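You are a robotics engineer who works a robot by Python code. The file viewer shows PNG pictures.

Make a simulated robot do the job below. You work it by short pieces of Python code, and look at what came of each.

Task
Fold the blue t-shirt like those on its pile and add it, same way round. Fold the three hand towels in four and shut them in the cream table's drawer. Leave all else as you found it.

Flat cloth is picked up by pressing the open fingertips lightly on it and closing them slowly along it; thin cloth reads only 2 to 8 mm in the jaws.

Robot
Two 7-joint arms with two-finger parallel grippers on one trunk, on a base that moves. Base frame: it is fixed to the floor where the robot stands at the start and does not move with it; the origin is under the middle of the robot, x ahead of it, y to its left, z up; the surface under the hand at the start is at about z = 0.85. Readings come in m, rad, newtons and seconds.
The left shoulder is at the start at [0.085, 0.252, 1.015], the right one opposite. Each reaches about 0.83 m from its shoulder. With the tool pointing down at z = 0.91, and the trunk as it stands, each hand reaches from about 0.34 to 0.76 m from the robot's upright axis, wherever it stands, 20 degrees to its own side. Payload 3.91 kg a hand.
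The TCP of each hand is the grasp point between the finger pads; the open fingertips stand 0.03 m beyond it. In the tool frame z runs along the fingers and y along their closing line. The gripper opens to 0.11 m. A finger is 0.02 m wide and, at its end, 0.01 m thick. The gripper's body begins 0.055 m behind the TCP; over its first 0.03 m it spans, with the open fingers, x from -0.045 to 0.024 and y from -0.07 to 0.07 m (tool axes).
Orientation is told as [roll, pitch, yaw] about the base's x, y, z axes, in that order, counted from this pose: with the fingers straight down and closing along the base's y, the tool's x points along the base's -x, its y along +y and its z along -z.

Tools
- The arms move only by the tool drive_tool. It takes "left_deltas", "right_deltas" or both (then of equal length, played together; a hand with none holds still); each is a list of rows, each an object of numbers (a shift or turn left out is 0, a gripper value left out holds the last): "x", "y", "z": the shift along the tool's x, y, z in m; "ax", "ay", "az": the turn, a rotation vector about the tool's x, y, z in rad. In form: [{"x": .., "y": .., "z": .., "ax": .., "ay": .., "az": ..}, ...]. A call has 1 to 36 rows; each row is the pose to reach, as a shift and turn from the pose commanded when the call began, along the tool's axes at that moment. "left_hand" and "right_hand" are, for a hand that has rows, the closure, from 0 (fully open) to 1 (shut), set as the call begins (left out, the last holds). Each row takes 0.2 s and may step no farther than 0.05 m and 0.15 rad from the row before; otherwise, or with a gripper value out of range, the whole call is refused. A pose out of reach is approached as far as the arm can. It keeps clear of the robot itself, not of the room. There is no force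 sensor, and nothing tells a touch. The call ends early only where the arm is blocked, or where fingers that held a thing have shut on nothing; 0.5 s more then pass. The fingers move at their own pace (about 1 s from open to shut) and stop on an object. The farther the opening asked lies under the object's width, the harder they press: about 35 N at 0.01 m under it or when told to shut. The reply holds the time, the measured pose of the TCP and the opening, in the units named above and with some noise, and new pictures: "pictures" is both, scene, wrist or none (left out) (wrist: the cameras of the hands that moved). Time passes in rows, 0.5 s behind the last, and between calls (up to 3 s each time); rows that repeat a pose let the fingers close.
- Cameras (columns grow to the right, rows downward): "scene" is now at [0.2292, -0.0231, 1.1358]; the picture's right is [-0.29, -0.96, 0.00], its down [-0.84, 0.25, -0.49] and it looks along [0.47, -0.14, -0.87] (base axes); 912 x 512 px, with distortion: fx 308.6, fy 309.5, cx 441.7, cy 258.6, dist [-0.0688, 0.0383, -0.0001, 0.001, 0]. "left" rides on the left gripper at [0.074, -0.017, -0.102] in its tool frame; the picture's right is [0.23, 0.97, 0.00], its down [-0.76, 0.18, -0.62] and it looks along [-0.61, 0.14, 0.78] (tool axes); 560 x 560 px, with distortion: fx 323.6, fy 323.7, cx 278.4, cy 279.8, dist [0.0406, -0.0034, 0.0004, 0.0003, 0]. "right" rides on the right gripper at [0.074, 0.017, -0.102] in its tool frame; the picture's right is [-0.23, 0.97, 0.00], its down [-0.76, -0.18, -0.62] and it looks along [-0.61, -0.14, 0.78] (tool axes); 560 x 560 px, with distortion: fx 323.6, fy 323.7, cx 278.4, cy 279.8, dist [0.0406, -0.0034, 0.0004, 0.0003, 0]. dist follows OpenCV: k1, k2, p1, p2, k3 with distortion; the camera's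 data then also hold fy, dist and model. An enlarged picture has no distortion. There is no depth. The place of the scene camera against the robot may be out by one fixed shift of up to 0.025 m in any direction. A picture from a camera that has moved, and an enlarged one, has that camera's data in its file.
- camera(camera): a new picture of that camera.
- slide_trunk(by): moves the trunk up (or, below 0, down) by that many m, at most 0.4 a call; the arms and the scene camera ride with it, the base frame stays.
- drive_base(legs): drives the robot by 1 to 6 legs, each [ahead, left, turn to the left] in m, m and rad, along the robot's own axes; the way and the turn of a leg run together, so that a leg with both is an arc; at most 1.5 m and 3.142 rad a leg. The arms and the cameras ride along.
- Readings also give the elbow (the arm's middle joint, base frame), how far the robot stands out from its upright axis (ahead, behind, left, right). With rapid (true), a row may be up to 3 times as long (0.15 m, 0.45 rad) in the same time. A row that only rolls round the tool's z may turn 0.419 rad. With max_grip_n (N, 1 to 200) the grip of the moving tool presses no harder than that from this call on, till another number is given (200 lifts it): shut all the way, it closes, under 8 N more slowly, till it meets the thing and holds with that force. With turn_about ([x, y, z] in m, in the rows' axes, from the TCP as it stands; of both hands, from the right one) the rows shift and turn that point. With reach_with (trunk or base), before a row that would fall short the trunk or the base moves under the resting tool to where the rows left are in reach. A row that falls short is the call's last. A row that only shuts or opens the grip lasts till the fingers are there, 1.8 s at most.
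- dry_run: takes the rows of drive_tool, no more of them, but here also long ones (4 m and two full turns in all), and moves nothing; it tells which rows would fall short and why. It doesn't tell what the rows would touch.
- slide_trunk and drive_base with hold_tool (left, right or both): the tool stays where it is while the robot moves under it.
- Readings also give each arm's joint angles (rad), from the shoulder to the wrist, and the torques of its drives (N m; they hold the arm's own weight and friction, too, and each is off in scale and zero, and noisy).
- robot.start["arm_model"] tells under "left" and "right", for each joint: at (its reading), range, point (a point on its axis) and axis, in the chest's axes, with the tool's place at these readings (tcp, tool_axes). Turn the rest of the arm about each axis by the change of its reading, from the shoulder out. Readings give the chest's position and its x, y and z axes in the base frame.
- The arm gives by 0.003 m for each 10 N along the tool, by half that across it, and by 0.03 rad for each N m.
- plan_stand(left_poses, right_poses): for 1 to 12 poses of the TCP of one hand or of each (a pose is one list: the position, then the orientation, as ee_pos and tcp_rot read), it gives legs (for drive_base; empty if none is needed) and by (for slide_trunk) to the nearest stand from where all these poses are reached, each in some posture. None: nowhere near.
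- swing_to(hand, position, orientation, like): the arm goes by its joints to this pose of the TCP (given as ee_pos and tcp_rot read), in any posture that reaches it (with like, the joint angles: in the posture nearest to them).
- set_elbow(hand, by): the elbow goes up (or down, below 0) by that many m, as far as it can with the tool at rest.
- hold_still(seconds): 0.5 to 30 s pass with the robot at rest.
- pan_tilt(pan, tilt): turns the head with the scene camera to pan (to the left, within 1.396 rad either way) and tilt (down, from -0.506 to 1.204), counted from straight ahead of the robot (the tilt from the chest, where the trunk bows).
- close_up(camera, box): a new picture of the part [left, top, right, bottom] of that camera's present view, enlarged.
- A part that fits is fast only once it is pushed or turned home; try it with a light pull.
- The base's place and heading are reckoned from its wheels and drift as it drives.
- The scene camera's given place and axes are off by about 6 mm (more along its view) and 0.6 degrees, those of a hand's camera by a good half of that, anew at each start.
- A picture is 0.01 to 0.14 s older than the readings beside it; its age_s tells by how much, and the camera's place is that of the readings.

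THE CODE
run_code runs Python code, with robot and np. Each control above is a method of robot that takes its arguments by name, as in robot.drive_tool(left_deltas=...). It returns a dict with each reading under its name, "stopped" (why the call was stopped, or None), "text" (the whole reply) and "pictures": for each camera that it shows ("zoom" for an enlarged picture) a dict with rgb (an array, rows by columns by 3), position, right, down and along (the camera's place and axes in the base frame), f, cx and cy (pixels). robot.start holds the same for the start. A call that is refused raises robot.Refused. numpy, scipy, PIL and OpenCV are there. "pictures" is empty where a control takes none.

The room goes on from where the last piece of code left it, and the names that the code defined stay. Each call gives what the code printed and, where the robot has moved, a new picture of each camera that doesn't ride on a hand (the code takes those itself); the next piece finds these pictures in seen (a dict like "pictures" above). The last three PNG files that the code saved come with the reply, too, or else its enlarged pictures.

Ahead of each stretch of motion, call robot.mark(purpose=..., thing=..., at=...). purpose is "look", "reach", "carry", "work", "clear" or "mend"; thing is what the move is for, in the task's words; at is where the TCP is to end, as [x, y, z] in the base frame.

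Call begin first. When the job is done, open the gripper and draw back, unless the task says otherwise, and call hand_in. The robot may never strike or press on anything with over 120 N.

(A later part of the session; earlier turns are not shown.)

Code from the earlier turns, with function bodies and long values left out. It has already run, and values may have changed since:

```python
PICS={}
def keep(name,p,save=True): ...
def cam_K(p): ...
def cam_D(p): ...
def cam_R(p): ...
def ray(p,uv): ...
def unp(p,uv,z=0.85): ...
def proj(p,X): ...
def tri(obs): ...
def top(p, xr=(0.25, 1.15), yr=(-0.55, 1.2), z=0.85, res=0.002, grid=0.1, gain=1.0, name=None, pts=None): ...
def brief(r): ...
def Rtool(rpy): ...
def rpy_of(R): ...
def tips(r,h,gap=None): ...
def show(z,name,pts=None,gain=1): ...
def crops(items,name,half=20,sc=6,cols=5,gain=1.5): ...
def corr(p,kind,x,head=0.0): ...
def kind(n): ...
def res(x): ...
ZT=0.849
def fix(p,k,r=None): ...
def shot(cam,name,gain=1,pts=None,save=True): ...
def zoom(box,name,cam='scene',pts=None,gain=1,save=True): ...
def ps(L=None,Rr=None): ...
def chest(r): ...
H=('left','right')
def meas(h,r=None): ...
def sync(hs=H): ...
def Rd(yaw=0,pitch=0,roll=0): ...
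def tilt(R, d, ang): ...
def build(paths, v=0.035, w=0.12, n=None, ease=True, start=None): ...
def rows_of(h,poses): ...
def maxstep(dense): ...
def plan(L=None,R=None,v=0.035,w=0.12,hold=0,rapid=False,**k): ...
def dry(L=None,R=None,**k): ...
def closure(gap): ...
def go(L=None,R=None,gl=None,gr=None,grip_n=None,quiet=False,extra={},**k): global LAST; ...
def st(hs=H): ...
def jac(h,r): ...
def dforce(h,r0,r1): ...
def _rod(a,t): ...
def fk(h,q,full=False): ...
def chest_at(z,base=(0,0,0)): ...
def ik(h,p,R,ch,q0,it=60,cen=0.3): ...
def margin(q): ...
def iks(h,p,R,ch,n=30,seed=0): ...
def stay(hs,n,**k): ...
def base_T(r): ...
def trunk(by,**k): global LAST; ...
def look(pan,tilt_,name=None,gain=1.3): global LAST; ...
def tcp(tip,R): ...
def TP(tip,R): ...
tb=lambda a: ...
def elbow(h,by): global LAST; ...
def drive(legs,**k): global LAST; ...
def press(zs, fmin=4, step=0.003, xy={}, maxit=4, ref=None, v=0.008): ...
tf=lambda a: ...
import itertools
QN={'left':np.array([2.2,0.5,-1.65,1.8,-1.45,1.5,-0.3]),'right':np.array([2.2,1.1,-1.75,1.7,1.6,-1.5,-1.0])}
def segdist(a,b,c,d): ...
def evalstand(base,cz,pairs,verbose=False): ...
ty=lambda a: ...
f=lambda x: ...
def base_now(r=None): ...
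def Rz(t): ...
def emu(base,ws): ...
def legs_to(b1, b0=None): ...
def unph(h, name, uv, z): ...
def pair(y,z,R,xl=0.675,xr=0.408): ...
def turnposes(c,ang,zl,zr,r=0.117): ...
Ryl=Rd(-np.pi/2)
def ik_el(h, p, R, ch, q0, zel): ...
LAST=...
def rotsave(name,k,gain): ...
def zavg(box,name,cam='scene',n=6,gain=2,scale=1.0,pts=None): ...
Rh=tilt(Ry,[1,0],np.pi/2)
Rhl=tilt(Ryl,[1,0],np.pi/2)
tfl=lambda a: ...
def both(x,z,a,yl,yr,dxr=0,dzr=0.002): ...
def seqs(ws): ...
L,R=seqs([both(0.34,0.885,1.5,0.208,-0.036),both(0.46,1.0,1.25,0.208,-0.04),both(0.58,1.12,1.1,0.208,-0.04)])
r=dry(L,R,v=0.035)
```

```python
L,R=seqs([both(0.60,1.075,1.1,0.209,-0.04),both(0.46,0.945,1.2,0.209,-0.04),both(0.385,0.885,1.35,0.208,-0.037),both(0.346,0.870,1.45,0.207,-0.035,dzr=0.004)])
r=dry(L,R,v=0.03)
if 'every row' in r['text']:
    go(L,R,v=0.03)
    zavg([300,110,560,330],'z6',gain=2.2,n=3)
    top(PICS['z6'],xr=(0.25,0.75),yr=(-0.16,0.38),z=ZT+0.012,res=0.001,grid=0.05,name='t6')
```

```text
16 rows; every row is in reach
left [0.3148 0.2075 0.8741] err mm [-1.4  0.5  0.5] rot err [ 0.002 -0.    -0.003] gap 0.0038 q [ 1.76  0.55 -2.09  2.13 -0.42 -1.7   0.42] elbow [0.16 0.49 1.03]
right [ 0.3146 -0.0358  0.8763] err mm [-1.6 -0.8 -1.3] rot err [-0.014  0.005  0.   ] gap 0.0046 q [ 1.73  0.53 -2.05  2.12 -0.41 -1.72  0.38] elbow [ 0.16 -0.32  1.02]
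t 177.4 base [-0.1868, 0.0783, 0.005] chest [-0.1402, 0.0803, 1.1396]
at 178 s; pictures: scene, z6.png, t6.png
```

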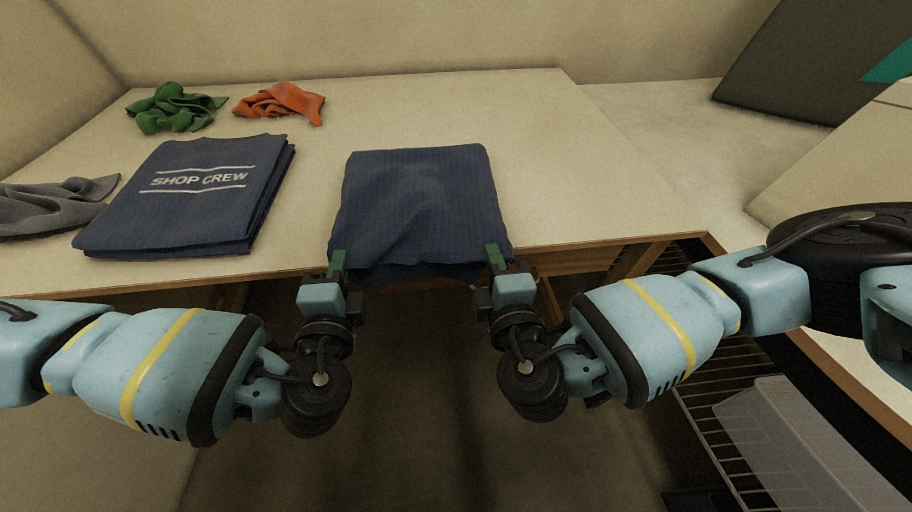

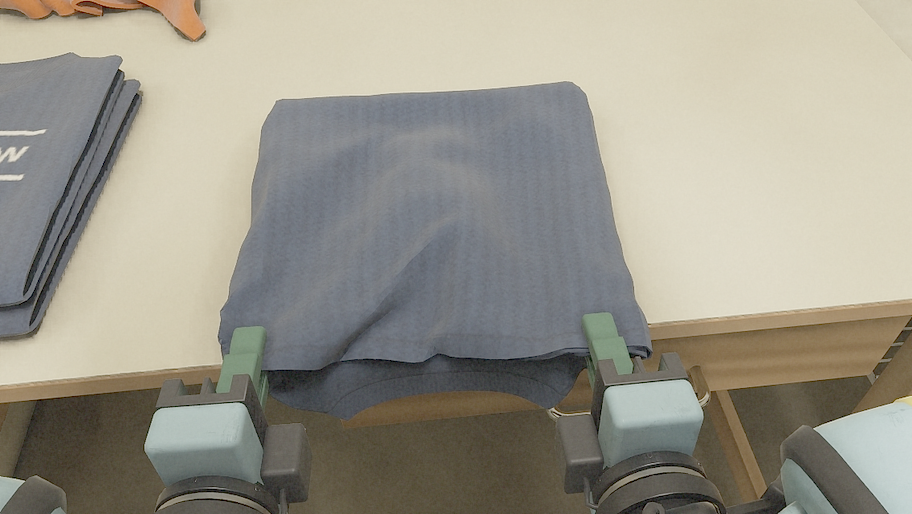

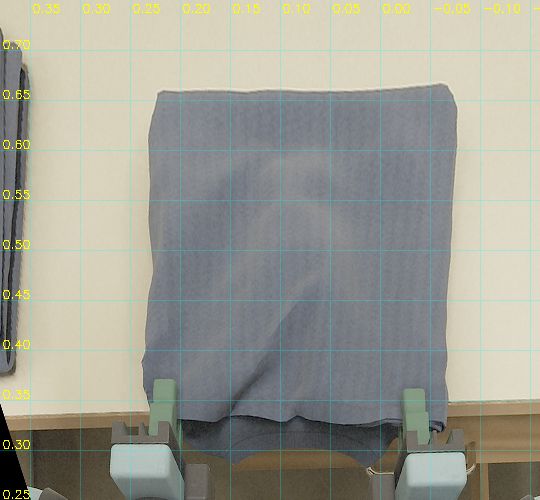

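```python
robot.mark(purpose='reach',thing='folded blue t-shirt, both shoulders with the hem',at=[0.313,-0.018,0.857])
w=both(0.339,0.869,1.45,0.207,-0.035,dzr=0.004); go([w[0]],[w[1]],n=1,ease=False,quiet=True)
w=both(0.336,0.869,1.45,0.207,-0.035,dzr=0.004); go([w[0]],[w[1]],n=2,ease=False,gl=0.024,gr=0.024,grip_n=200,quiet=True)
L,R=seqs([both(0.30,0.864,1.5,0.205,-0.033),both(0.285,0.84,np.pi/2,0.188,-0.018)])
go(L,R,v=0.02)
zavg([130,60,400,330],'l4','left',n=3,gain=2.4,scale=1.5); zavg([160,60,440,330],'r4','right',n=3,gain=2.2,scale=1.5); zavg([300,190,560,330],'z6',gain=2.4,n=3)
```

```text
left [0.2543 0.1893 0.8402] err mm [-0.7  1.3  0.2] rot err [-0.    -0.003 -0.   ] gap 0.0238 q [ 1.36  0.54 -1.92  2.09 -0.84 -1.76  0.24] elbow [0.1  0.48 0.93]
right [ 0.2536 -0.0191  0.8411] err mm [-1.4 -1.1 -0.9] rot err [-0.018  0.005 -0.002] gap 0.0238 q [ 1.37  0.52 -1.93  2.08 -0.82 -1.79  0.22] elbow [ 0.11 -0.31  0.93]
t 180.9 base [-0.1868, 0.0783, 0.005] chest [-0.1404, 0.0805, 1.1402]
at 181 s; pictures: scene, l4.png, r4.png, z6.png
```

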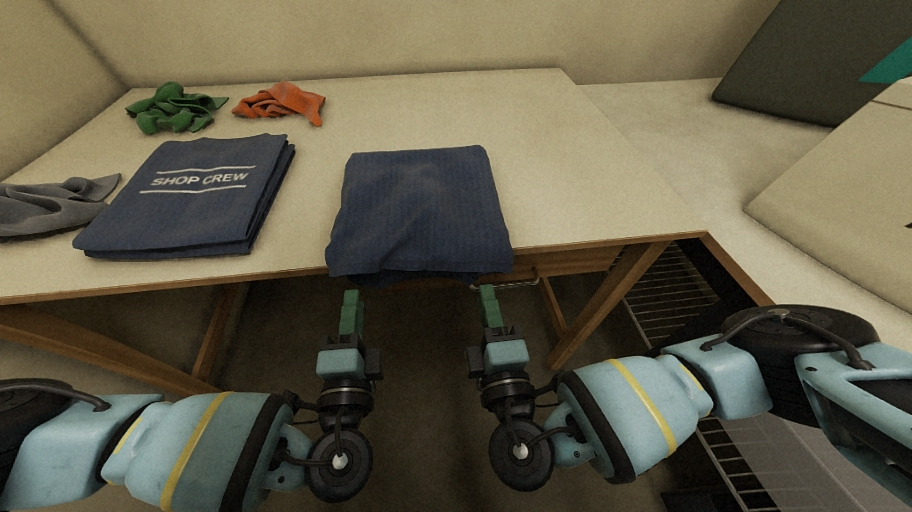

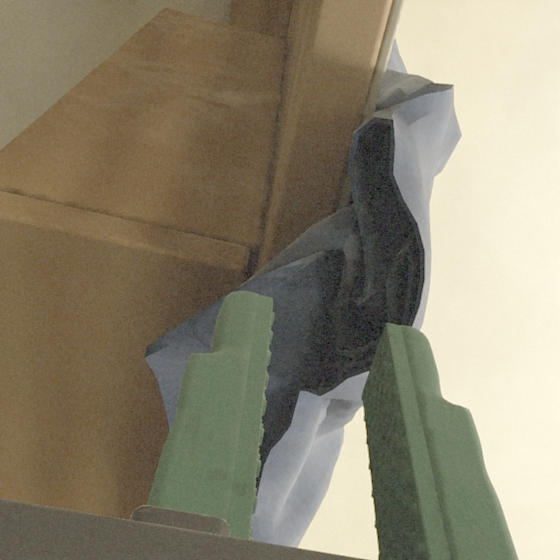

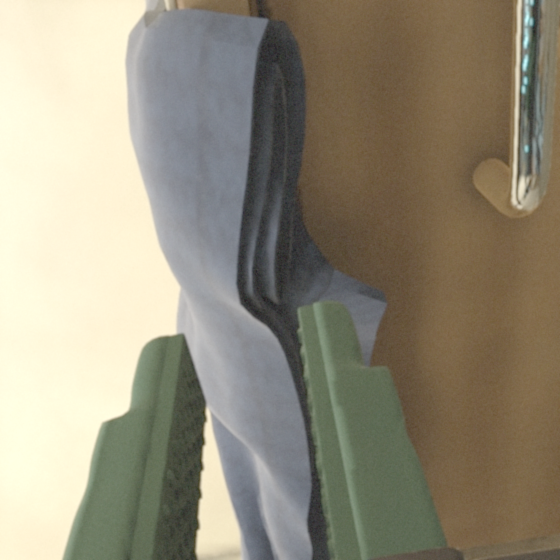

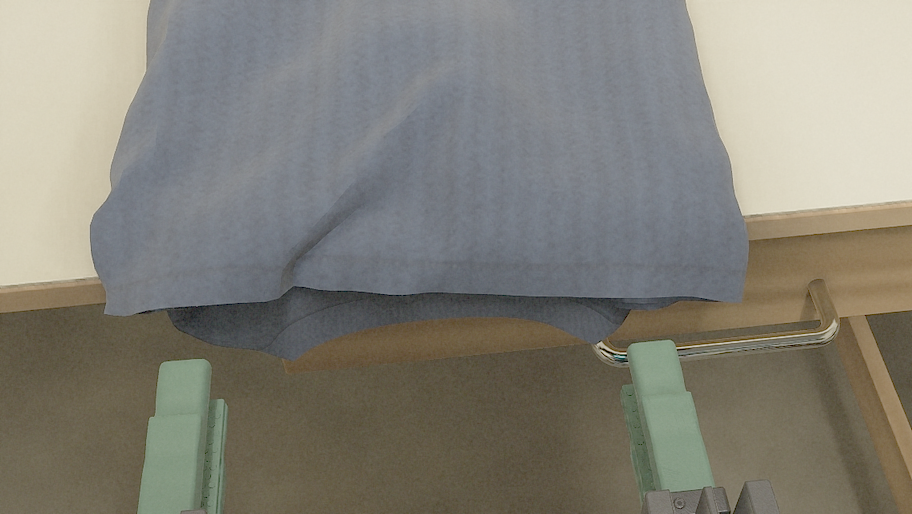

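```python
L,R=seqs([both(0.29,0.84,np.pi/2,0.183,-0.02),both(0.343,0.84,np.pi/2,0.183,-0.02)])
go(L,R,v=0.015,gl=0.10,gr=0.10,quiet=True); r0=LAST
w=both(0.343,0.862,np.pi/2,0.183,-0.02); go([w[0]],[w[1]],n=4,ease=False,gl=0.034,gr=0.034)
print([dforce(h,r0,LAST) for h in H])
zavg([170,90,400,330],'l4','left',n=3,gain=2.4,scale=1.5); zavg([160,90,400,330],'r4','right',n=3,gain=2.2,scale=1.5); zavg([300,190,560,330],'z6',gain=2.4,n=3)
```

```text
left [0.3113 0.1837 0.8627] err mm [-1.7  0.7  0.7] rot err [-0.    -0.002 -0.002] gap 0.0339 q [ 1.45  0.54 -1.84  2.02 -0.72 -1.64  0.24] elbow [0.12 0.48 0.96]
right [ 0.3116 -0.0209  0.8632] err mm [-1.4 -0.9 -0.8] rot err [-0.014  0.007 -0.003] gap 0.0336 q [ 1.4   0.54 -1.78  2.02 -0.73 -1.62  0.19] elbow [ 0.12 -0.32  0.95]
t 184.0 base [-0.1868, 0.0783, 0.005] chest [-0.1406, 0.0805, 1.1405]
[array([-1.0201, -0.6534, -0.4898]), array([-1.6346, -0.2287, -1.052 ])]
at 184 s; pictures: scene, l4.png, r4.png, z6.png
```

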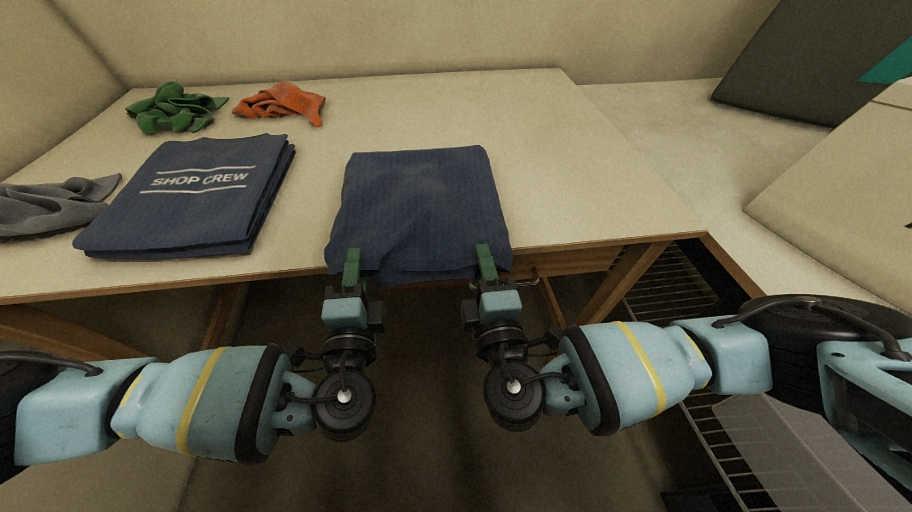

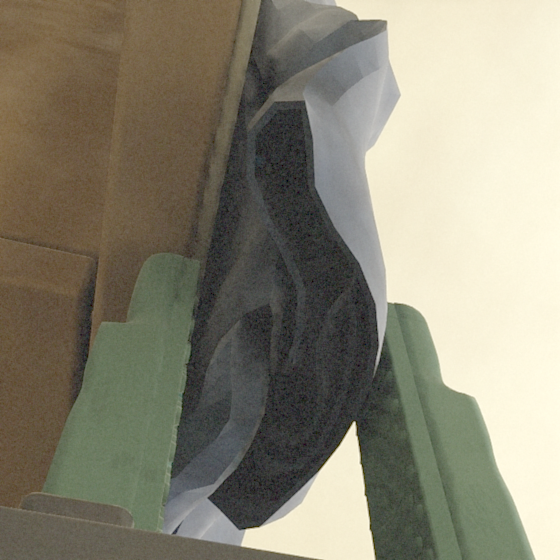

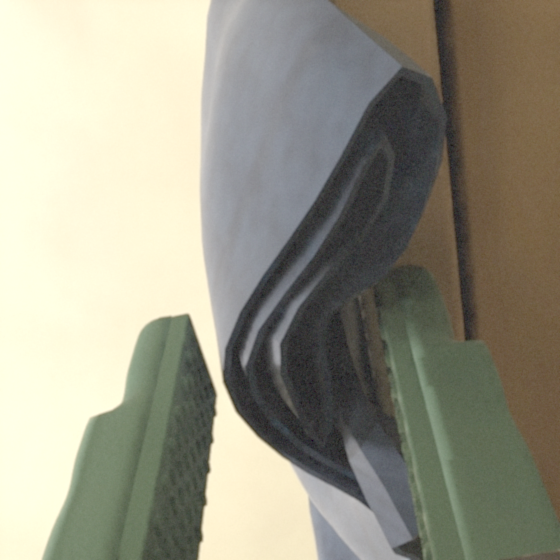

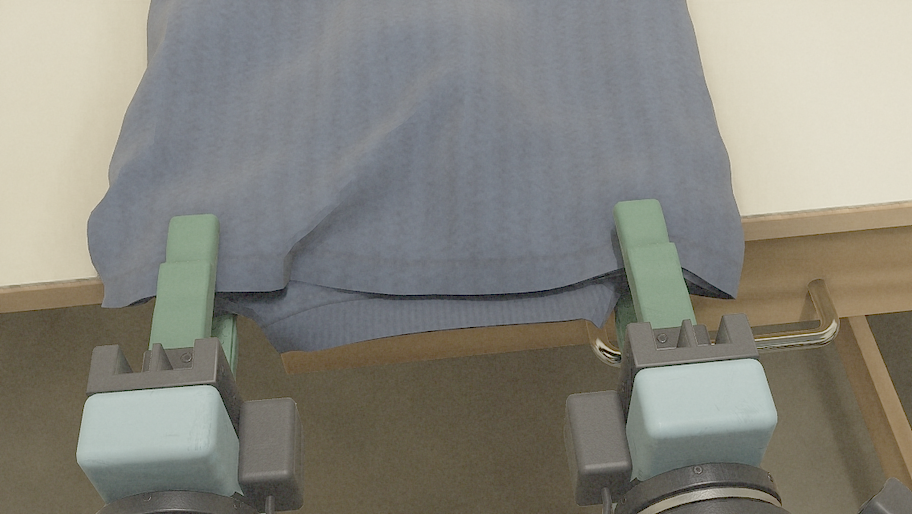

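```python
w=both(0.347,0.858,np.pi/2,0.183,-0.02); go([w[0]],[w[1]],n=3,hold=3,ease=False,gl=0,gr=0,grip_n=35)
print([dforce(h,r0,LAST) for h in H])
robot.mark(purpose='carry',thing='folded blue t-shirt, onto its pile',at=[0.745,0.40,0.92])
L,R=seqs([both(0.35,0.875,1.5,0.183,-0.02),both(0.41,0.945,1.2,0.183,-0.02)])
go(L,R,v=0.025)
zavg([100,60,400,330],'l4','left',n=3,gain=2.4,scale=1.5); zavg([160,60,460,330],'r4','right',n=3,gain=2.2,scale=1.5); zavg([300,120,560,330],'z6',gain=2.4,n=3)
```

```text
left [0.3148 0.1836 0.8591] err mm [-2.2  0.6  1.1] rot err [-0.    -0.003 -0.   ] gap 0.0078 q [ 1.44  0.53 -1.84  1.99 -0.72 -1.63  0.25] elbow [0.12 0.48 0.95]
right [ 0.3154 -0.0208  0.8588] err mm [-1.6 -0.8 -1.2] rot err [-0.012  0.006 -0.004] gap 0.0058 q [ 1.4   0.54 -1.78  2.   -0.73 -1.61  0.2 ] elbow [ 0.12 -0.32  0.95]
t 185.4 base [-0.1869, 0.0783, 0.005] chest [-0.1409, 0.0805, 1.1405]
[array([-3.201 ,  1.2616,  0.7597]), array([-2.25  , -1.2817, -0.8995])]
left [0.3804 0.1831 0.9562] err mm [-1.6  0.1  0.3] rot err [ 0.     0.001 -0.001] gap 0.0075 q [ 1.7   0.57 -1.54  2.09  0.04 -1.51 -0.04] elbow [0.16 0.49 1.03]
right [ 0.3807 -0.0198  0.9567] err mm [-1.3  0.2 -1.2] rot err [-0.016  0.001 -0.002] gap 0.0058 q [ 1.64  0.56 -1.47  2.09  0.02 -1.54 -0.1 ] elbow [ 0.15 -0.32  1.02]
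t 187.4 base [-0.1868, 0.0783, 0.005] chest [-0.1404, 0.0804, 1.14]
at 188 s; pictures: scene, l4.png, r4.png, z6.png
```

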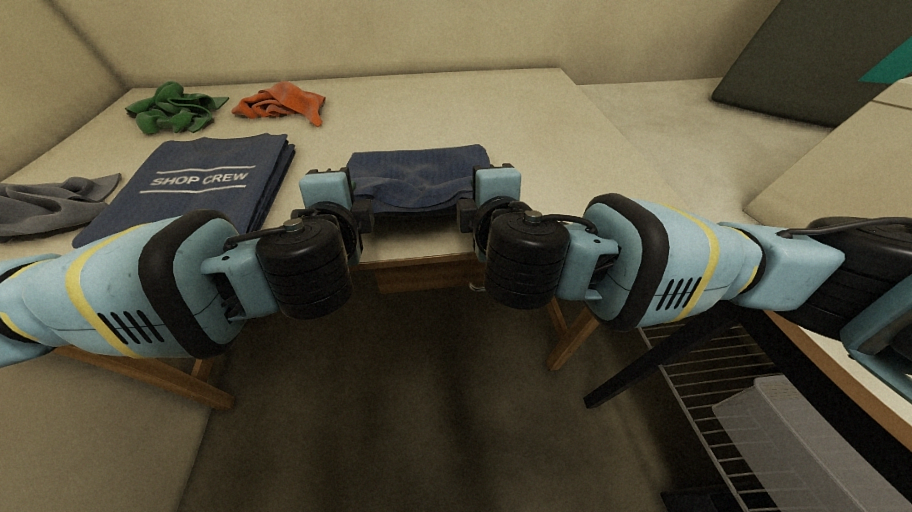

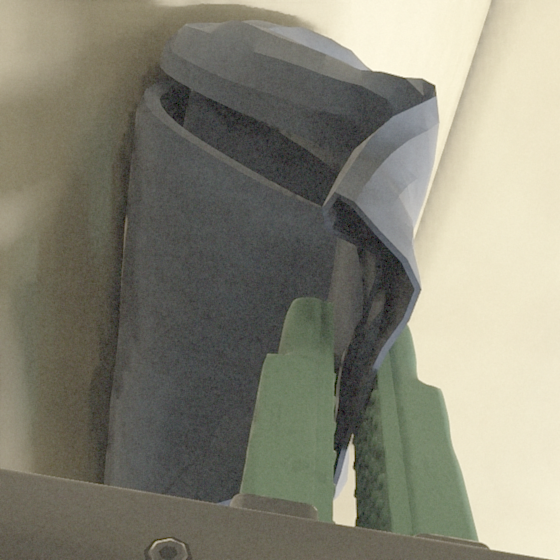

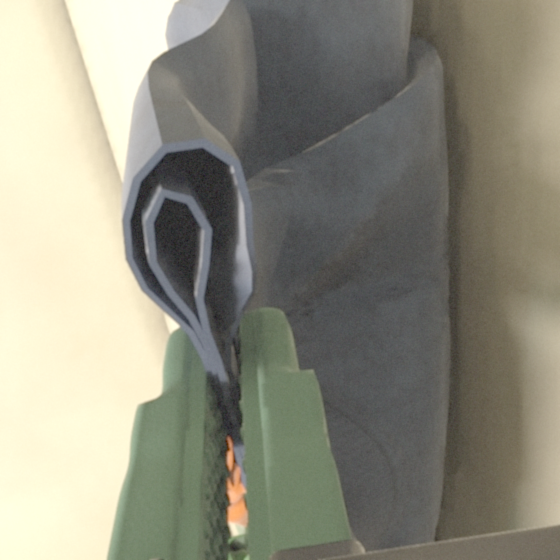

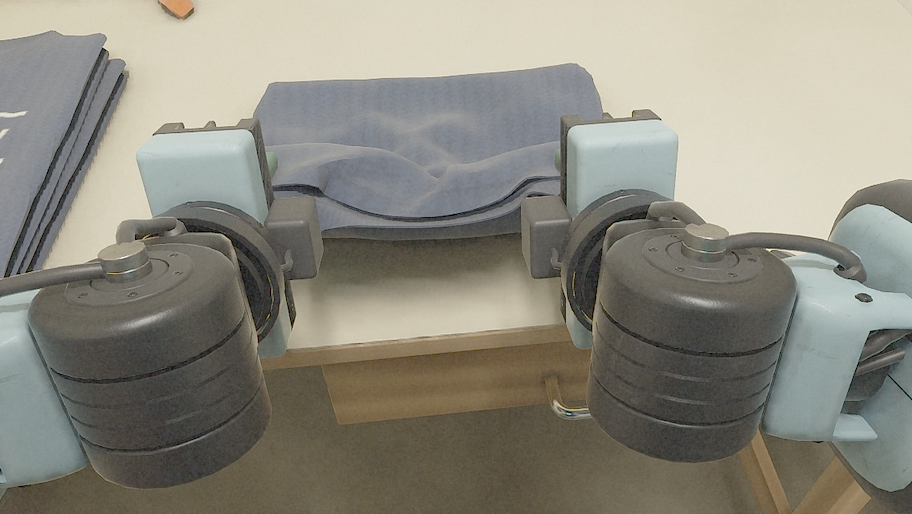

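```python
ws=[both(0.50,1.06,1.05,0.183,-0.02),both(0.50,1.20,0.9,0.183,-0.02),both(0.40,1.235,0.8,0.183,-0.02)]
L,R=seqs(ws); print(evalstand(base_now(),1.14,[dict(zip(H,x)) for x in ws])[:2]); r=dry(L,R)
QN['left']=np.array([2.2,0.6,-1.65,1.8,1.2,-1.5,-0.5])
yl,yr=0.6035,0.4005
for bx in(-0.19,-0.14):
    b=(bx,0.5,0); ws2=[both(0.40,1.235,0.8,yl,yr),both(0.378,1.19,0.7,yl,yr),both(0.46,1.12,0.5,yl,yr),both(0.52,1.065,0.3,yl,yr)]
    print(evalstand(b,1.14,[dict(zip(H,x)) for x in ws2],True)[:2]); L2,R2=seqs(ws2); dry(L+emu(b,L2),R+emu(b,R2),v=0.045)
b=(0.17,0.5,0); ws2=[both(0.52,1.065,0.0,yl,yr),both(0.62,0.975,-0.3,yl,yr),both(0.709,0.905,-0.65,yl,yr),both(0.76,0.93,-0.5,yl,yr)]
print(evalstand(b,1.14,[dict(zip(H,x)) for x in ws2],True)[:2]); L2,R2=seqs(ws2); dry(emu(b,L2),emu(b,R2),v=0.045)
```

```text
(-1, 0)
14 rows; every row is in reach
left [0.378 0.604 1.256] [ 2.51  0.47 -1.38  1.68  1.28 -1.64 -0.4 ] el [0.15 0.88 1.28] wrist in chest [0.23 0.1  0.4 ]
right [0.378 0.4   1.258] [ 2.55  0.46 -1.42  1.67  1.31 -1.61 -0.39] el [0.14 0.13 1.29] wrist in chest [ 0.23 -0.1   0.4 ]
left [0.359 0.604 1.213] [ 2.48  0.5  -1.4   1.77  1.34 -1.65 -0.33] el [0.15 0.88 1.26] wrist in chest [0.24 0.1  0.37]
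right [0.359 0.4   1.215] [ 2.49  0.49 -1.42  1.76  1.36 -1.64 -0.32] el [0.15 0.12 1.27] wrist in chest [ 0.24 -0.1   0.37]
left [0.446 0.604 1.146] [ 2.34  0.37 -1.47  1.37  1.38 -1.56 -0.58] el [0.18 0.84 1.23] wrist in chest [0.36 0.1  0.38]
right [0.446 0.4   1.148] [ 2.35  0.36 -1.47  1.35  1.39 -1.56 -0.58] el [0.18 0.16 1.23] wrist in chest [ 0.36 -0.1   0.38]
left [0.511 0.604 1.094] [ 2.25  0.12 -1.47  0.76  1.44 -1.56 -0.93] el [0.2  0.76 1.2 ] wrist in chest [0.47 0.1  0.39]
right [0.511 0.4   1.096] [ 2.26  0.11 -1.47  0.74  1.45 -1.57 -0.94] el [0.2  0.24 1.2 ] wrist in chest [ 0.47 -0.1   0.4 ]
(np.float64(0.3563544740029603), np.float64(0.20294084903688187))
19 rows; every row is in reach
left [0.378 0.604 1.256] [ 2.56  0.51 -1.37  1.84  1.35 -1.69 -0.28] el [0.19 0.89 1.29] wrist in chest [0.19 0.1  0.37]
right [0.378 0.4   1.258] [ 2.59  0.5  -1.4   1.83  1.37 -1.67 -0.27] el [0.18 0.11 1.29] wrist in chest [ 0.18 -0.1   0.38]
left [0.359 0.604 1.213] [ 2.53  0.54 -1.4   1.93  1.42 -1.69 -0.2 ] el [0.19 0.9  1.28] wrist in chest [0.19 0.1  0.34]
right [0.359 0.4   1.215] [ 2.54  0.53 -1.41  1.92  1.42 -1.69 -0.2 ] el [0.19 0.11 1.28] wrist in chest [ 0.19 -0.1   0.35]
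left [0.446 0.604 1.146] [ 2.38  0.45 -1.48  1.6   1.42 -1.59 -0.43] el [0.22 0.87 1.24] wrist in chest [0.32 0.1  0.36]
right [0.446 0.4   1.148] [ 2.39  0.44 -1.48  1.59  1.43 -1.59 -0.43] el [0.22 0.13 1.24] wrist in chest [ 0.32 -0.1   0.36]
left [0.511 0.604 1.094] [ 2.28  0.29 -1.51  1.15  1.5  -1.58 -0.71] el [0.24 0.82 1.21] wrist in chest [0.43 0.1  0.37]
right [0.511 0.4   1.096] [ 2.28  0.27 -1.51  1.14  1.5  -1.58 -0.71] el [0.24 0.19 1.21] wrist in chest [ 0.43 -0.1   0.37]
(np.float64(0.31383687399249505), np.float64(0.20295593159645425))
19 rows; every row is in reach
left [0.52  0.604 1.095] [ 2.39  0.57 -1.41  2.15  2.01 -1.69  0.06] el [0.51 0.91 1.23] wrist in chest [0.2  0.1  0.27]
right [0.52  0.4   1.097] [ 2.44  0.57 -1.45  2.14  2.03 -1.66  0.05] el [0.51 0.09 1.25] wrist in chest [ 0.2  -0.1   0.27]
left [0.629 0.604 1.004] [ 2.19  0.47 -1.6   1.65  1.98 -1.71 -0.37] el [0.54 0.88 1.17] wrist in chest [0.4  0.1  0.25]
right [0.629 0.4   1.006] [ 2.2   0.46 -1.61  1.65  1.99 -1.7  -0.37] el [0.54 0.13 1.18] wrist in chest [ 0.4  -0.1   0.26]
left fail [0.7272 0.6035 0.9289] 0.004337414475512783 [ 2.01  0.06 -1.73  0.62  2.04 -1.99 -0.95]
(-1, 0)
22 rows; left hand would fall short: row 22 (row 22: joint 6 at its end (1 is at the shoulder); short by 0.008 m and 0.017 rad; the last pose is in reach with the trunk moved by -0.05 m; with reach_with the robot looks for a place from which the rows are in reach)
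right hand would fall short: row 22 (row 22: joint 6 at its end (1 is at the shoulder); short by 0.015 m and 0.035 rad; the last pose is in reach with the trunk moved by -0.05 m; with reach_with the robot looks for a place from which the rows are in reach)
at 188 s; pictures: scene
```

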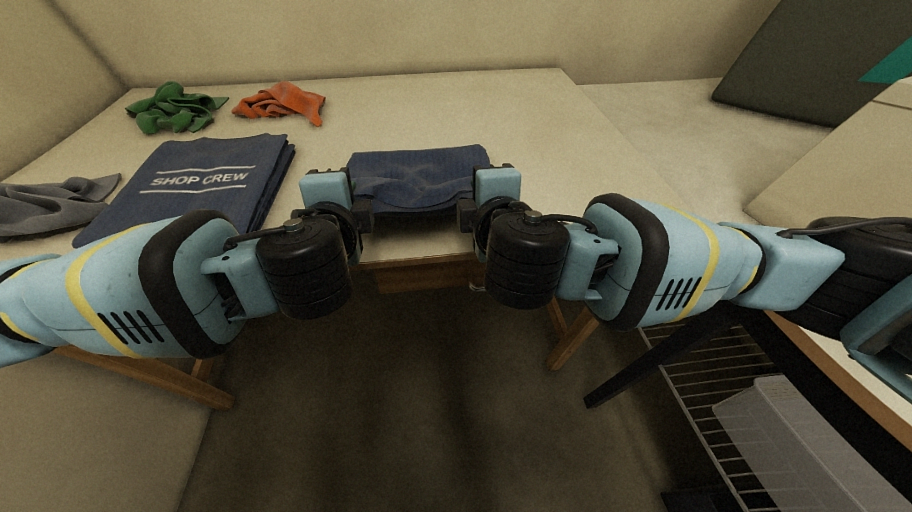

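```python
p=shot('scene','s6',gain=2.0)
print(unp(PICS['s3'],[(222,420),(183,511)],0.0), unp(p,[(212,412),(180,511)],0.0), unp(PICS['s0'],[(143,378),(118,511)],0.0))
print('wall corner',tri([(PICS['s3'],(105,50)),(PICS['s2'],(447,178))]))
print('table left',unp(PICS['s3'],[(178,131),(65,236),(0,289)],ZT))
d1=ray(PICS['s3'],[(172,125),(105,50)]); o1=PICS['s3']['position']; d2=ray(PICS['z3'],[(355,70),(355,115)]); o2=PICS['z3']['position']; d3=ray(p,[(122,82),(50,15)]); o3=p['position']
for (a_,oa),(b_,ob) in(((d1[0],o1),(d2[0],o2)),((d1[1],o1),(d2[1],o2)),((d3[1],o3),(d2[1],o2))):
    t=np.linalg.solve(np.c_[a_[:2],-b_[:2]],(ob-oa)[:2]); print(oa[:2]+t[0]*a_[:2])
```

```text
[[0.3606 0.9162 0.    ]
 [0.0804 0.917  0.    ]] [[0.3568 0.9212 0.    ]
 [0.0755 0.9074 0.    ]] [[0.6696 0.938  0.    ]
 [0.3063 0.921  0.    ]]
wall corner (array([3.5639, 3.3546, 0.2739]), [0.030828293048385257, 0.030828293048384785])
table left [[1.0974 0.9186 0.849 ]
 [0.607  0.9083 0.849 ]
 [0.4602 0.9026 0.849 ]]
[1.1411 0.965 ]
[3.8974 3.6377]
[1.5434 1.3546]
at 188 s; pictures: s6.png
```

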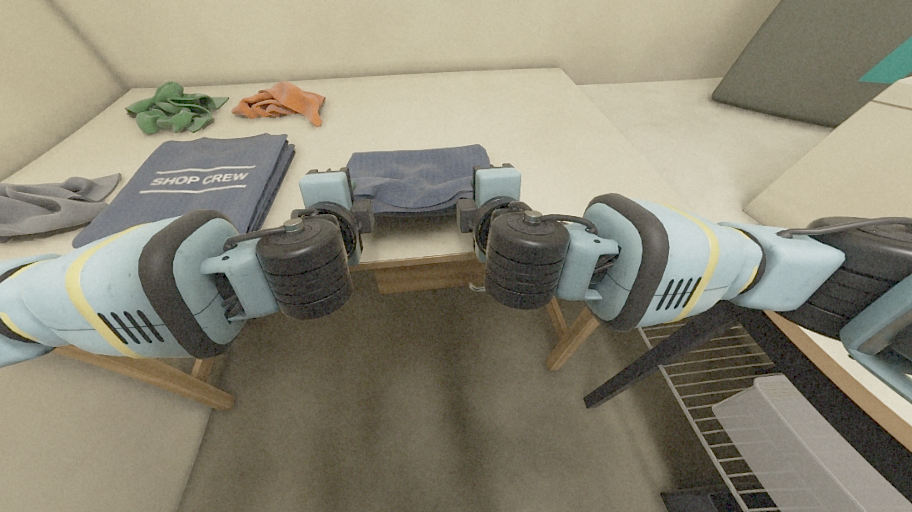

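```python
def ev(b,ws,cz=1.14):
    w,dm,info=evalstand(b,cz,[dict(zip(H,x)) for x in ws])
    if w<0: return None
    return round(w,2),round(max(i[1][1] for i in info if i[0]=='left'),3),round(min(i[2][0] for i in info),2)
A=[both(0.40,1.235,0.8,yl,yr),both(0.378,1.19,0.75,yl,yr),both(0.46,1.12,0.6,yl,yr)]
for mid in(both(0.53,1.055,0.3,yl,yr),both(0.58,1.01,0.4,yl,yr)):
  for bx,by,th in itertools.product((-0.17,-0.12,-0.07),(0.26,0.30,0.34),(0,0.2)):
    e=ev((bx,by,th),A+[mid])
    if e and e[1]<0.84: print('A',mid[0][0].round(2),bx,by,th,e)
for mid in(both(0.53,1.055,0.3,yl,yr),both(0.58,1.01,0.4,yl,yr),both(0.58,1.01,0.0,yl,yr),both(0.62,0.975,0.0,yl,yr)):
 for ft in(-0.4,-0.55):
  for bx,by,th in itertools.product((0.16,0.2),(0.26,0.30,0.34,0.38),(0,0.15,0.3)):
    e=ev((bx,by,th),[mid,both(0.709,0.905,ft,yl,yr)])
    if e and e[1]<0.86: print('B',mid[0][0].round(2),ft,bx,by,th,e)
```

```text
A [0.52 0.6  1.08] -0.17 0.3 0.2 (np.float64(0.28), np.float64(0.812), np.float64(0.22))
A [0.52 0.6  1.08] -0.17 0.34 0.2 (np.float64(0.28), np.float64(0.833), np.float64(0.21))
A [0.52 0.6  1.08] -0.12 0.26 0.2 (np.float64(0.26), np.float64(0.807), np.float64(0.18))
A [0.52 0.6  1.08] -0.12 0.3 0.2 (np.float64(0.25), np.float64(0.831), np.float64(0.18))
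A [0.52 0.6  1.08] -0.07 0.26 0 (np.float64(0.02), np.float64(0.826), np.float64(0.12))
A [0.52 0.6  1.08] -0.07 0.26 0.2 (np.float64(0.21), np.float64(0.821), np.float64(0.14))
A [0.57 0.6  1.04] -0.12 0.26 0.2 (np.float64(0.23), np.float64(0.807), np.float64(0.18))
A [0.57 0.6  1.04] -0.12 0.3 0.2 (np.float64(0.25), np.float64(0.831), np.float64(0.18))
A [0.57 0.6  1.04] -0.07 0.26 0.2 (np.float64(0.21), np.float64(0.821), np.float64(0.14))
B [0.52 0.6  1.08] -0.4 0.2 0.26 0.15 (np.float64(0.11), np.float64(0.843), np.float64(0.15))
B [0.52 0.6  1.08] -0.4 0.2 0.26 0.3 (np.float64(0.14), np.float64(0.836), np.float64(0.16))
B [0.57 0.6  1.04] -0.4 0.16 0.3 0.15 (np.float64(0.14), np.float64(0.859), np.float64(0.23))
B [0.57 0.6  1.04] -0.4 0.2 0.26 0.15 (np.float64(0.13), np.float64(0.842), np.float64(0.2))
B [0.57 0.6  1.04] -0.4 0.2 0.26 0.3 (np.float64(0.14), np.float64(0.834), np.float64(0.21))
B [0.58 0.6  1.04] -0.4 0.16 0.3 0.15 (np.float64(0.15), np.float64(0.829), np.float64(0.3))
B [0.58 0.6  1.04] -0.4 0.16 0.34 0.15 (np.float64(0.16), np.float64(0.85), np.float64(0.29))
B [0.58 0.6  1.04] -0.4 0.2 0.26 0.15 (np.float64(0.18), np.float64(0.819), np.float64(0.27))
B [0.58 0.6  1.04] -0.4 0.2 0.26 0.3 (np.float64(0.15), np.float64(0.806), np.float64(0.28))
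B [0.58 0.6  1.04] -0.4 0.2 0.3 0 (np.float64(0.03), np.float64(0.852), np.float64(0.25))
B [0.58 0.6  1.04] -0.4 0.2 0.3 0.15 (np.float64(0.2), np.float64(0.844), np.float64(0.26))
B [0.58 0.6  1.04] -0.4 0.2 0.3 0.3 (np.float64(0.16), np.float64(0.83), np.float64(0.27))
B [0.58 0.6  1.04] -0.4 0.2 0.34 0.3 (np.float64(0.17), np.float64(0.85), np.float64(0.26))
B [0.58 0.6  1.04] -0.55 0.2 0.3 0.15 (np.float64(0.07), np.float64(0.844), np.float64(0.26))
B [0.62 0.6  1.  ] -0.4 0.16 0.3 0.15 (np.float64(0.15), np.float64(0.815), np.float64(0.35))
B [0.62 0.6  1.  ] -0.4 0.16 0.34 0.15 (np.float64(0.16), np.float64(0.836), np.float64(0.35))
B [0.62 0.6  1.  ] -0.4 0.16 0.38 0.15 (np.float64(0.17), np.float64(0.853), np.float64(0.34))
B [0.62 0.6  1.  ] -0.4 0.2 0.26 0.15 (np.float64(0.18), np.float64(0.808), np.float64(0.32))
B [0.62 0.6  1.  ] -0.4 0.2 0.26 0.3 (np.float64(0.15), np.float64(0.792), np.float64(0.33))
B [0.62 0.6  1.  ] -0.4 0.2 0.3 0 (np.float64(0.03), np.float64(0.842), np.float64(0.31))
B [0.62 0.6  1.  ] -0.4 0.2 0.3 0.15 (np.float64(0.2), np.float64(0.832), np.float64(0.32))
B [0.62 0.6  1.  ] -0.4 0.2 0.3 0.3 (np.float64(0.16), np.float64(0.816), np.float64(0.32))
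B [0.62 0.6  1.  ] -0.4 0.2 0.34 0.15 (np.float64(0.21), np.float64(0.853), np.float64(0.31))
B [0.62 0.6  1.  ] -0.4 0.2 0.34 0.3 (np.float64(0.17), np.float64(0.836), np.float64(0.31))
B [0.62 0.6  1.  ] -0.4 0.2 0.38 0.3 (np.float64(0.17), np.float64(0.853), np.float64(0.3))
B [0.62 0.6  1.  ] -0.55 0.2 0.3 0.15 (np.float64(0.07), np.float64(0.832), np.float64(0.32))
B [0.62 0.6  1.  ] -0.55 0.2 0.34 0.15 (np.float64(0.08), np.float64(0.853), np.float64(0.31))
at 188 s; pictures: none, as the robot has not moved
```

```python
bA=(-0.13,0.28,0.2)
w=both(0.395,1.245,0.85,yl,yr)
ws=[both(0.50,1.06,1.05,0.183,-0.02),both(0.50,1.19,0.95,0.20,-0.003),(emu(bA,[w[0]])[0],emu(bA,[w[1]])[0])]
L,R=seqs(ws); r=dry(L,R,v=0.03)
if 'every row' in r['text']:
    go(L,R,v=0.03)
    if min(LAST['left_finger_gap'],LAST['right_finger_gap'])>0.003:
        drive([legs_to(bA)]); print(LAST['stands out'])
```

```text
18 rows; every row is in reach
left [0.3674 0.2965 1.266 ] err mm [-1.8 -0.9  1.2] rot err [-0.    -0.002 -0.001] gap 0.0075 q [ 2.25  0.76 -1.    1.84  1.25 -1.66 -0.79] elbow [0.12 0.55 1.2 ]
right [0.3294 0.1031 1.2635] err mm [-0.1  4.8 -3.3] rot err [-0.015  0.005 -0.   ] gap 0.0055 q [ 2.59  0.07 -1.39  1.52  1.24 -1.86 -0.05] elbow [ 0.16 -0.16  1.31]
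t 191.7 base [-0.1868, 0.0783, 0.005] chest [-0.1404, 0.0805, 1.1409]
STOPPED t: 197.7
left_ee_pos: [0.3767, 0.4521, 1.2651]
left_tcp_rot: [0.852, 0.0, -1.669]
left_finger_gap: 0.0075
left_joint angles: [2.251, 0.764, -0.995, 1.841, 1.255, -1.656, -0.789]
left_joint torques: [12.34, -0.39, 5.55, -2.41, -0.66, 0.36, -0.1]
left_elbow: [0.1103, 0.6751, 1.2001]
right_ee_pos: [0.3588, 0.2555, 1.2638]
right_tcp_rot: [-0.848, 0.016, 1.473]
right_finger_gap: 0.0055
right_joint angles: [2.587, 0.068, -1.391, 1.515, 1.236, -1.864, -0.056]
right_joint torques: [12.36, 2.71, 10.24, -2.56, -1.11, -0.04, 0.05]
right_elbow: [0.218, -0.0261, 1.3079]
trunk travel left (down, up): [-0.395, 0.119]
robot x, y, heading: [-0.1534, 0.1828, 0.107]
stands out: [0.59, 0.29, 0.54, 0.32]
chest position: [-0.107, 0.1863, 1.1408]
chest axes: [[0.8844, 0.0914, -0.4577], [-0.1028, 0.9947, 0.0], [0.4553, 0.0471, 0.8891]]
head pan, tilt: [-0.098, 0.901]
stopped in leg 1: the robot was blocked (the scanner: something stands in the base's way); the commanded pose is now the measured one
left [0.3767 0.4521 1.2651] err mm [0. 0. 0.] rot err [0. 0. 0.] gap 0.0075 q [ 2.25  0.76 -1.    1.84  1.25 -1.66 -0.79] elbow [0.11 0.68 1.2 ]
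right [0.3588 0.2555 1.2638] err mm [0. 0. 0.] rot err [0. 0. 0.] gap 0.0055 q [ 2.59  0.07 -1.39  1.52  1.24 -1.86 -0.06] elbow [ 0.22 -0.03  1.31]
t 197.7 base [-0.1534, 0.1828, 0.107] chest [-0.107, 0.1863, 1.1408]
[0.59, 0.29, 0.54, 0.32]
at 198 s; pictures: scene
```

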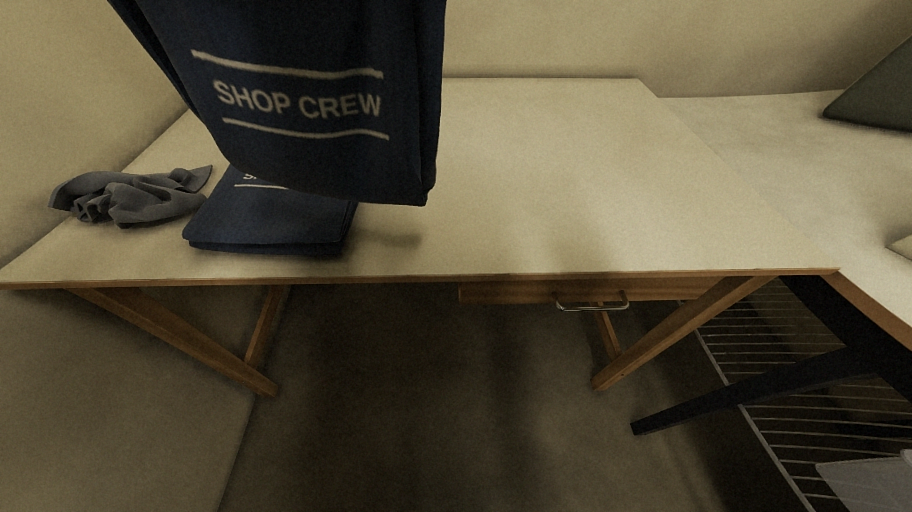

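```python
robot.mark(purpose='look',thing='what stands in the way of the base on the left',at=list(LAST['left_ee_pos']))
shot('left','l3',gain=1.8); shot('right','r3',gain=1.8)
p=look(0.85,0.75,'s8',gain=1.8)
```

```text
at 200 s; pictures: scene, l3.png, r3.png, s8.png
```

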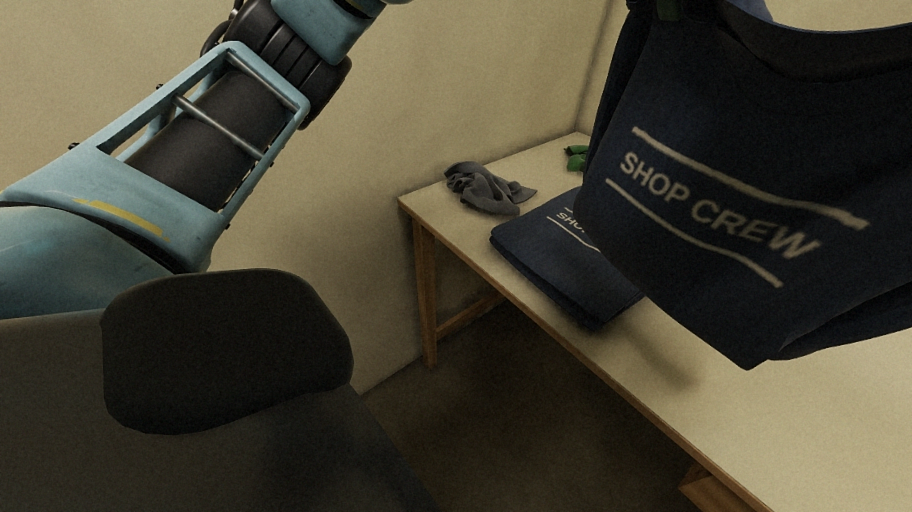

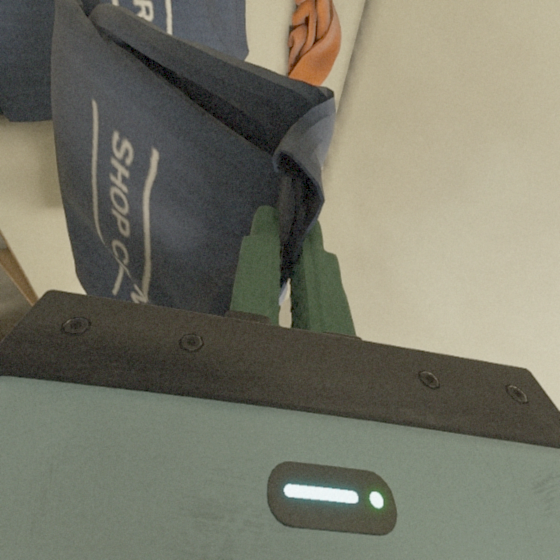

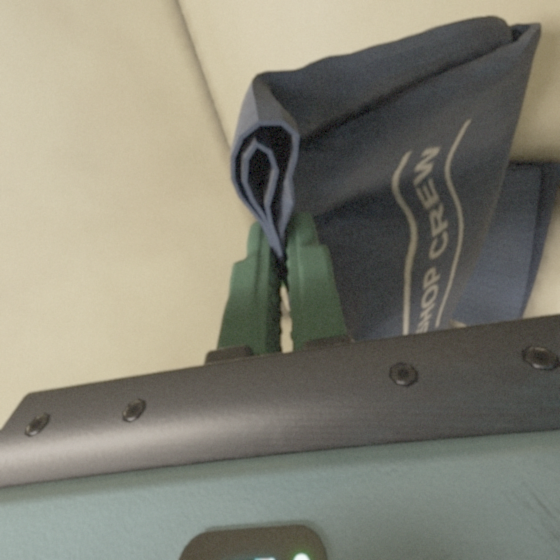

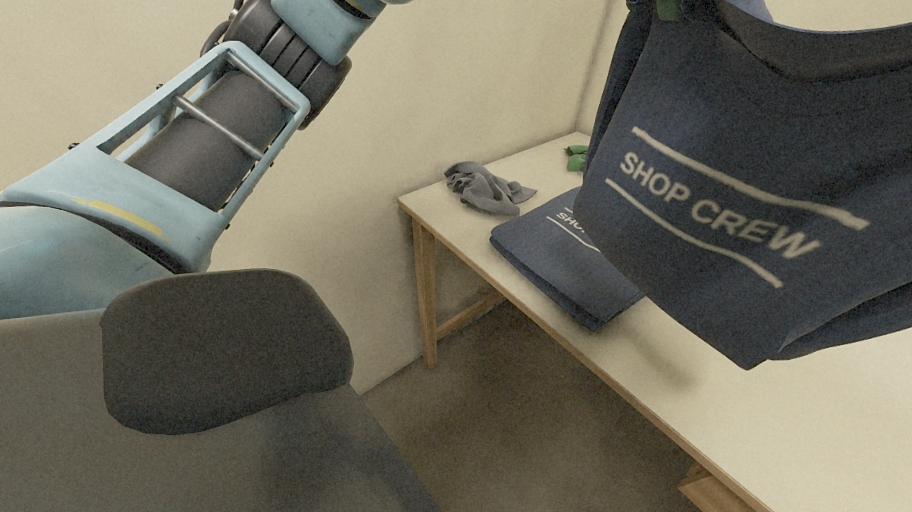

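```python
f=lambda x:list(map(float,x[0]))+list(map(float,rpy_of(x[1])))
def pstand(ws):
    r=robot.plan_stand(left_poses=[f(w[0]) for w in ws],right_poses=[f(w[1]) for w in ws])
    if r['legs'] is None: print('none'); return
    b=base_now().copy()
    for a_,l_,t_ in r['legs']:
        if abs(t_)>1e-6: V=np.array([[np.sin(t_),-(1-np.cos(t_))],[1-np.cos(t_),np.sin(t_)]])/t_
        else: V=np.eye(2)
        b[:2]+=Rz(b[2])[:2,:2]@V@[a_,l_]; b[2]+=t_
    print(r['legs'],r['by'],'->',b.round(3))
pstand([both(0.378,1.19,0.7,yl,yr),both(0.58,1.01,0.4,yl,yr)])
pstand([both(0.58,1.01,0.3,yl,yr),both(0.709,0.905,-0.4,yl,yr)])
pstand([both(0.378,1.19,0.5,yl,yr),both(0.709,0.905,0.3,yl,yr)])
print(unp(PICS['s8'],[(362,394),(420,358),(500,305)],0.0),unp(PICS['s8'],[(398,197),(577,131)],ZT))
for bx,by,th in itertools.product((-0.06,-0.02,0.02),(0.22,0.26,0.30),(0,0.15,0.3)):
    for a0 in(0.3,0.5):
        e=ev((bx,by,th),[both(0.39,1.225,a0+0.1,yl,yr),both(0.385,1.185,a0,yl,yr),both(0.48,1.10,0.3,yl,yr),both(0.60,0.99,0.2,yl,yr)])
        if e and e[1]<0.85: print(bx,by,th,a0,e)
```

```text
[[0.225, 0.075, 0.0], [0.0, 0.0, 0.262]] 0.1 -> [0.063 0.281 0.365]
[[0.45, 0.225, 0.0]] 0.1 -> [0.271 0.453 0.103]
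[[0.3, 0.0, 0.0], [0.0, 0.0, 0.262]] 0.1 -> [0.145 0.214 0.365]
[[0.0757 0.9178 0.    ]
 [0.361  0.9192 0.    ]
 [0.8622 0.9342 0.    ]] [[0.3315 0.9033 0.849 ]
 [1.094  0.9288 0.849 ]]
-0.06 0.26 0.3 0.3 (np.float64(0.16), np.float64(0.774), np.float64(0.17))
-0.06 0.26 0.3 0.5 (np.float64(0.17), np.float64(0.795), np.float64(0.15))
-0.06 0.3 0.15 0.3 (np.float64(0.18), np.float64(0.814), np.float64(0.16))
-0.06 0.3 0.15 0.5 (np.float64(0.21), np.float64(0.832), np.float64(0.14))
-0.06 0.3 0.3 0.3 (np.float64(0.15), np.float64(0.798), np.float64(0.16))
-0.06 0.3 0.3 0.5 (np.float64(0.16), np.float64(0.82), np.float64(0.14))
-0.02 0.22 0.15 0.3 (np.float64(0.03), np.float64(0.775), np.float64(0.14))
-0.02 0.22 0.15 0.5 (np.float64(0.03), np.float64(0.789), np.float64(0.11))
-0.02 0.22 0.3 0.3 (np.float64(0.15), np.float64(0.763), np.float64(0.15))
-0.02 0.22 0.3 0.5 (np.float64(0.16), np.float64(0.781), np.float64(0.13))
-0.02 0.26 0.15 0.3 (np.float64(0.13), np.float64(0.803), np.float64(0.13))
-0.02 0.26 0.15 0.5 (np.float64(0.2), np.float64(0.818), np.float64(0.11))
-0.02 0.26 0.3 0.3 (np.float64(0.15), np.float64(0.791), np.float64(0.14))
-0.02 0.26 0.3 0.5 (np.float64(0.15), np.float64(0.809), np.float64(0.12))
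-0.02 0.3 0 0.3 (np.float64(0.04), np.float64(0.833), np.float64(0.11))
-0.02 0.3 0 0.5 (np.float64(0.11), np.float64(0.845), np.float64(0.09))
-0.02 0.3 0.15 0.3 (np.float64(0.15), np.float64(0.827), np.float64(0.13))
-0.02 0.3 0.15 0.5 (np.float64(0.19), np.float64(0.843), np.float64(0.1))
-0.02 0.3 0.3 0.3 (np.float64(0.14), np.float64(0.815), np.float64(0.13))
-0.02 0.3 0.3 0.5 (np.float64(0.14), np.float64(0.833), np.float64(0.11))
0.02 0.22 0.15 0.3 (np.float64(0.07), np.float64(0.786), np.float64(0.1))
0.02 0.22 0.15 0.5 (np.float64(0.17), np.float64(0.797), np.float64(0.08))
0.02 0.22 0.3 0.3 (np.float64(0.14), np.float64(0.776), np.float64(0.12))
0.02 0.22 0.3 0.5 (np.float64(0.13), np.float64(0.791), np.float64(0.09))
0.02 0.26 0 0.5 (np.float64(0.07), np.float64(0.827), np.float64(0.05))
0.02 0.26 0.15 0.3 (np.float64(0.09), np.float64(0.814), np.float64(0.1))
0.02 0.26 0.15 0.5 (np.float64(0.17), np.float64(0.827), np.float64(0.07))
0.02 0.26 0.3 0.3 (np.float64(0.13), np.float64(0.804), np.float64(0.1))
0.02 0.26 0.3 0.5 (np.float64(0.13), np.float64(0.82), np.float64(0.08))
0.02 0.3 0 0.3 (np.float64(0.02), np.float64(0.842), np.float64(0.08))
0.02 0.3 0.15 0.3 (np.float64(0.11), np.float64(0.839), np.float64(0.09))
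0.02 0.3 0.3 0.3 (np.float64(0.12), np.float64(0.829), np.float64(0.09))
0.02 0.3 0.3 0.5 (np.float64(0.12), np.float64(0.844), np.float64(0.07))
at 201 s; pictures: scene
```

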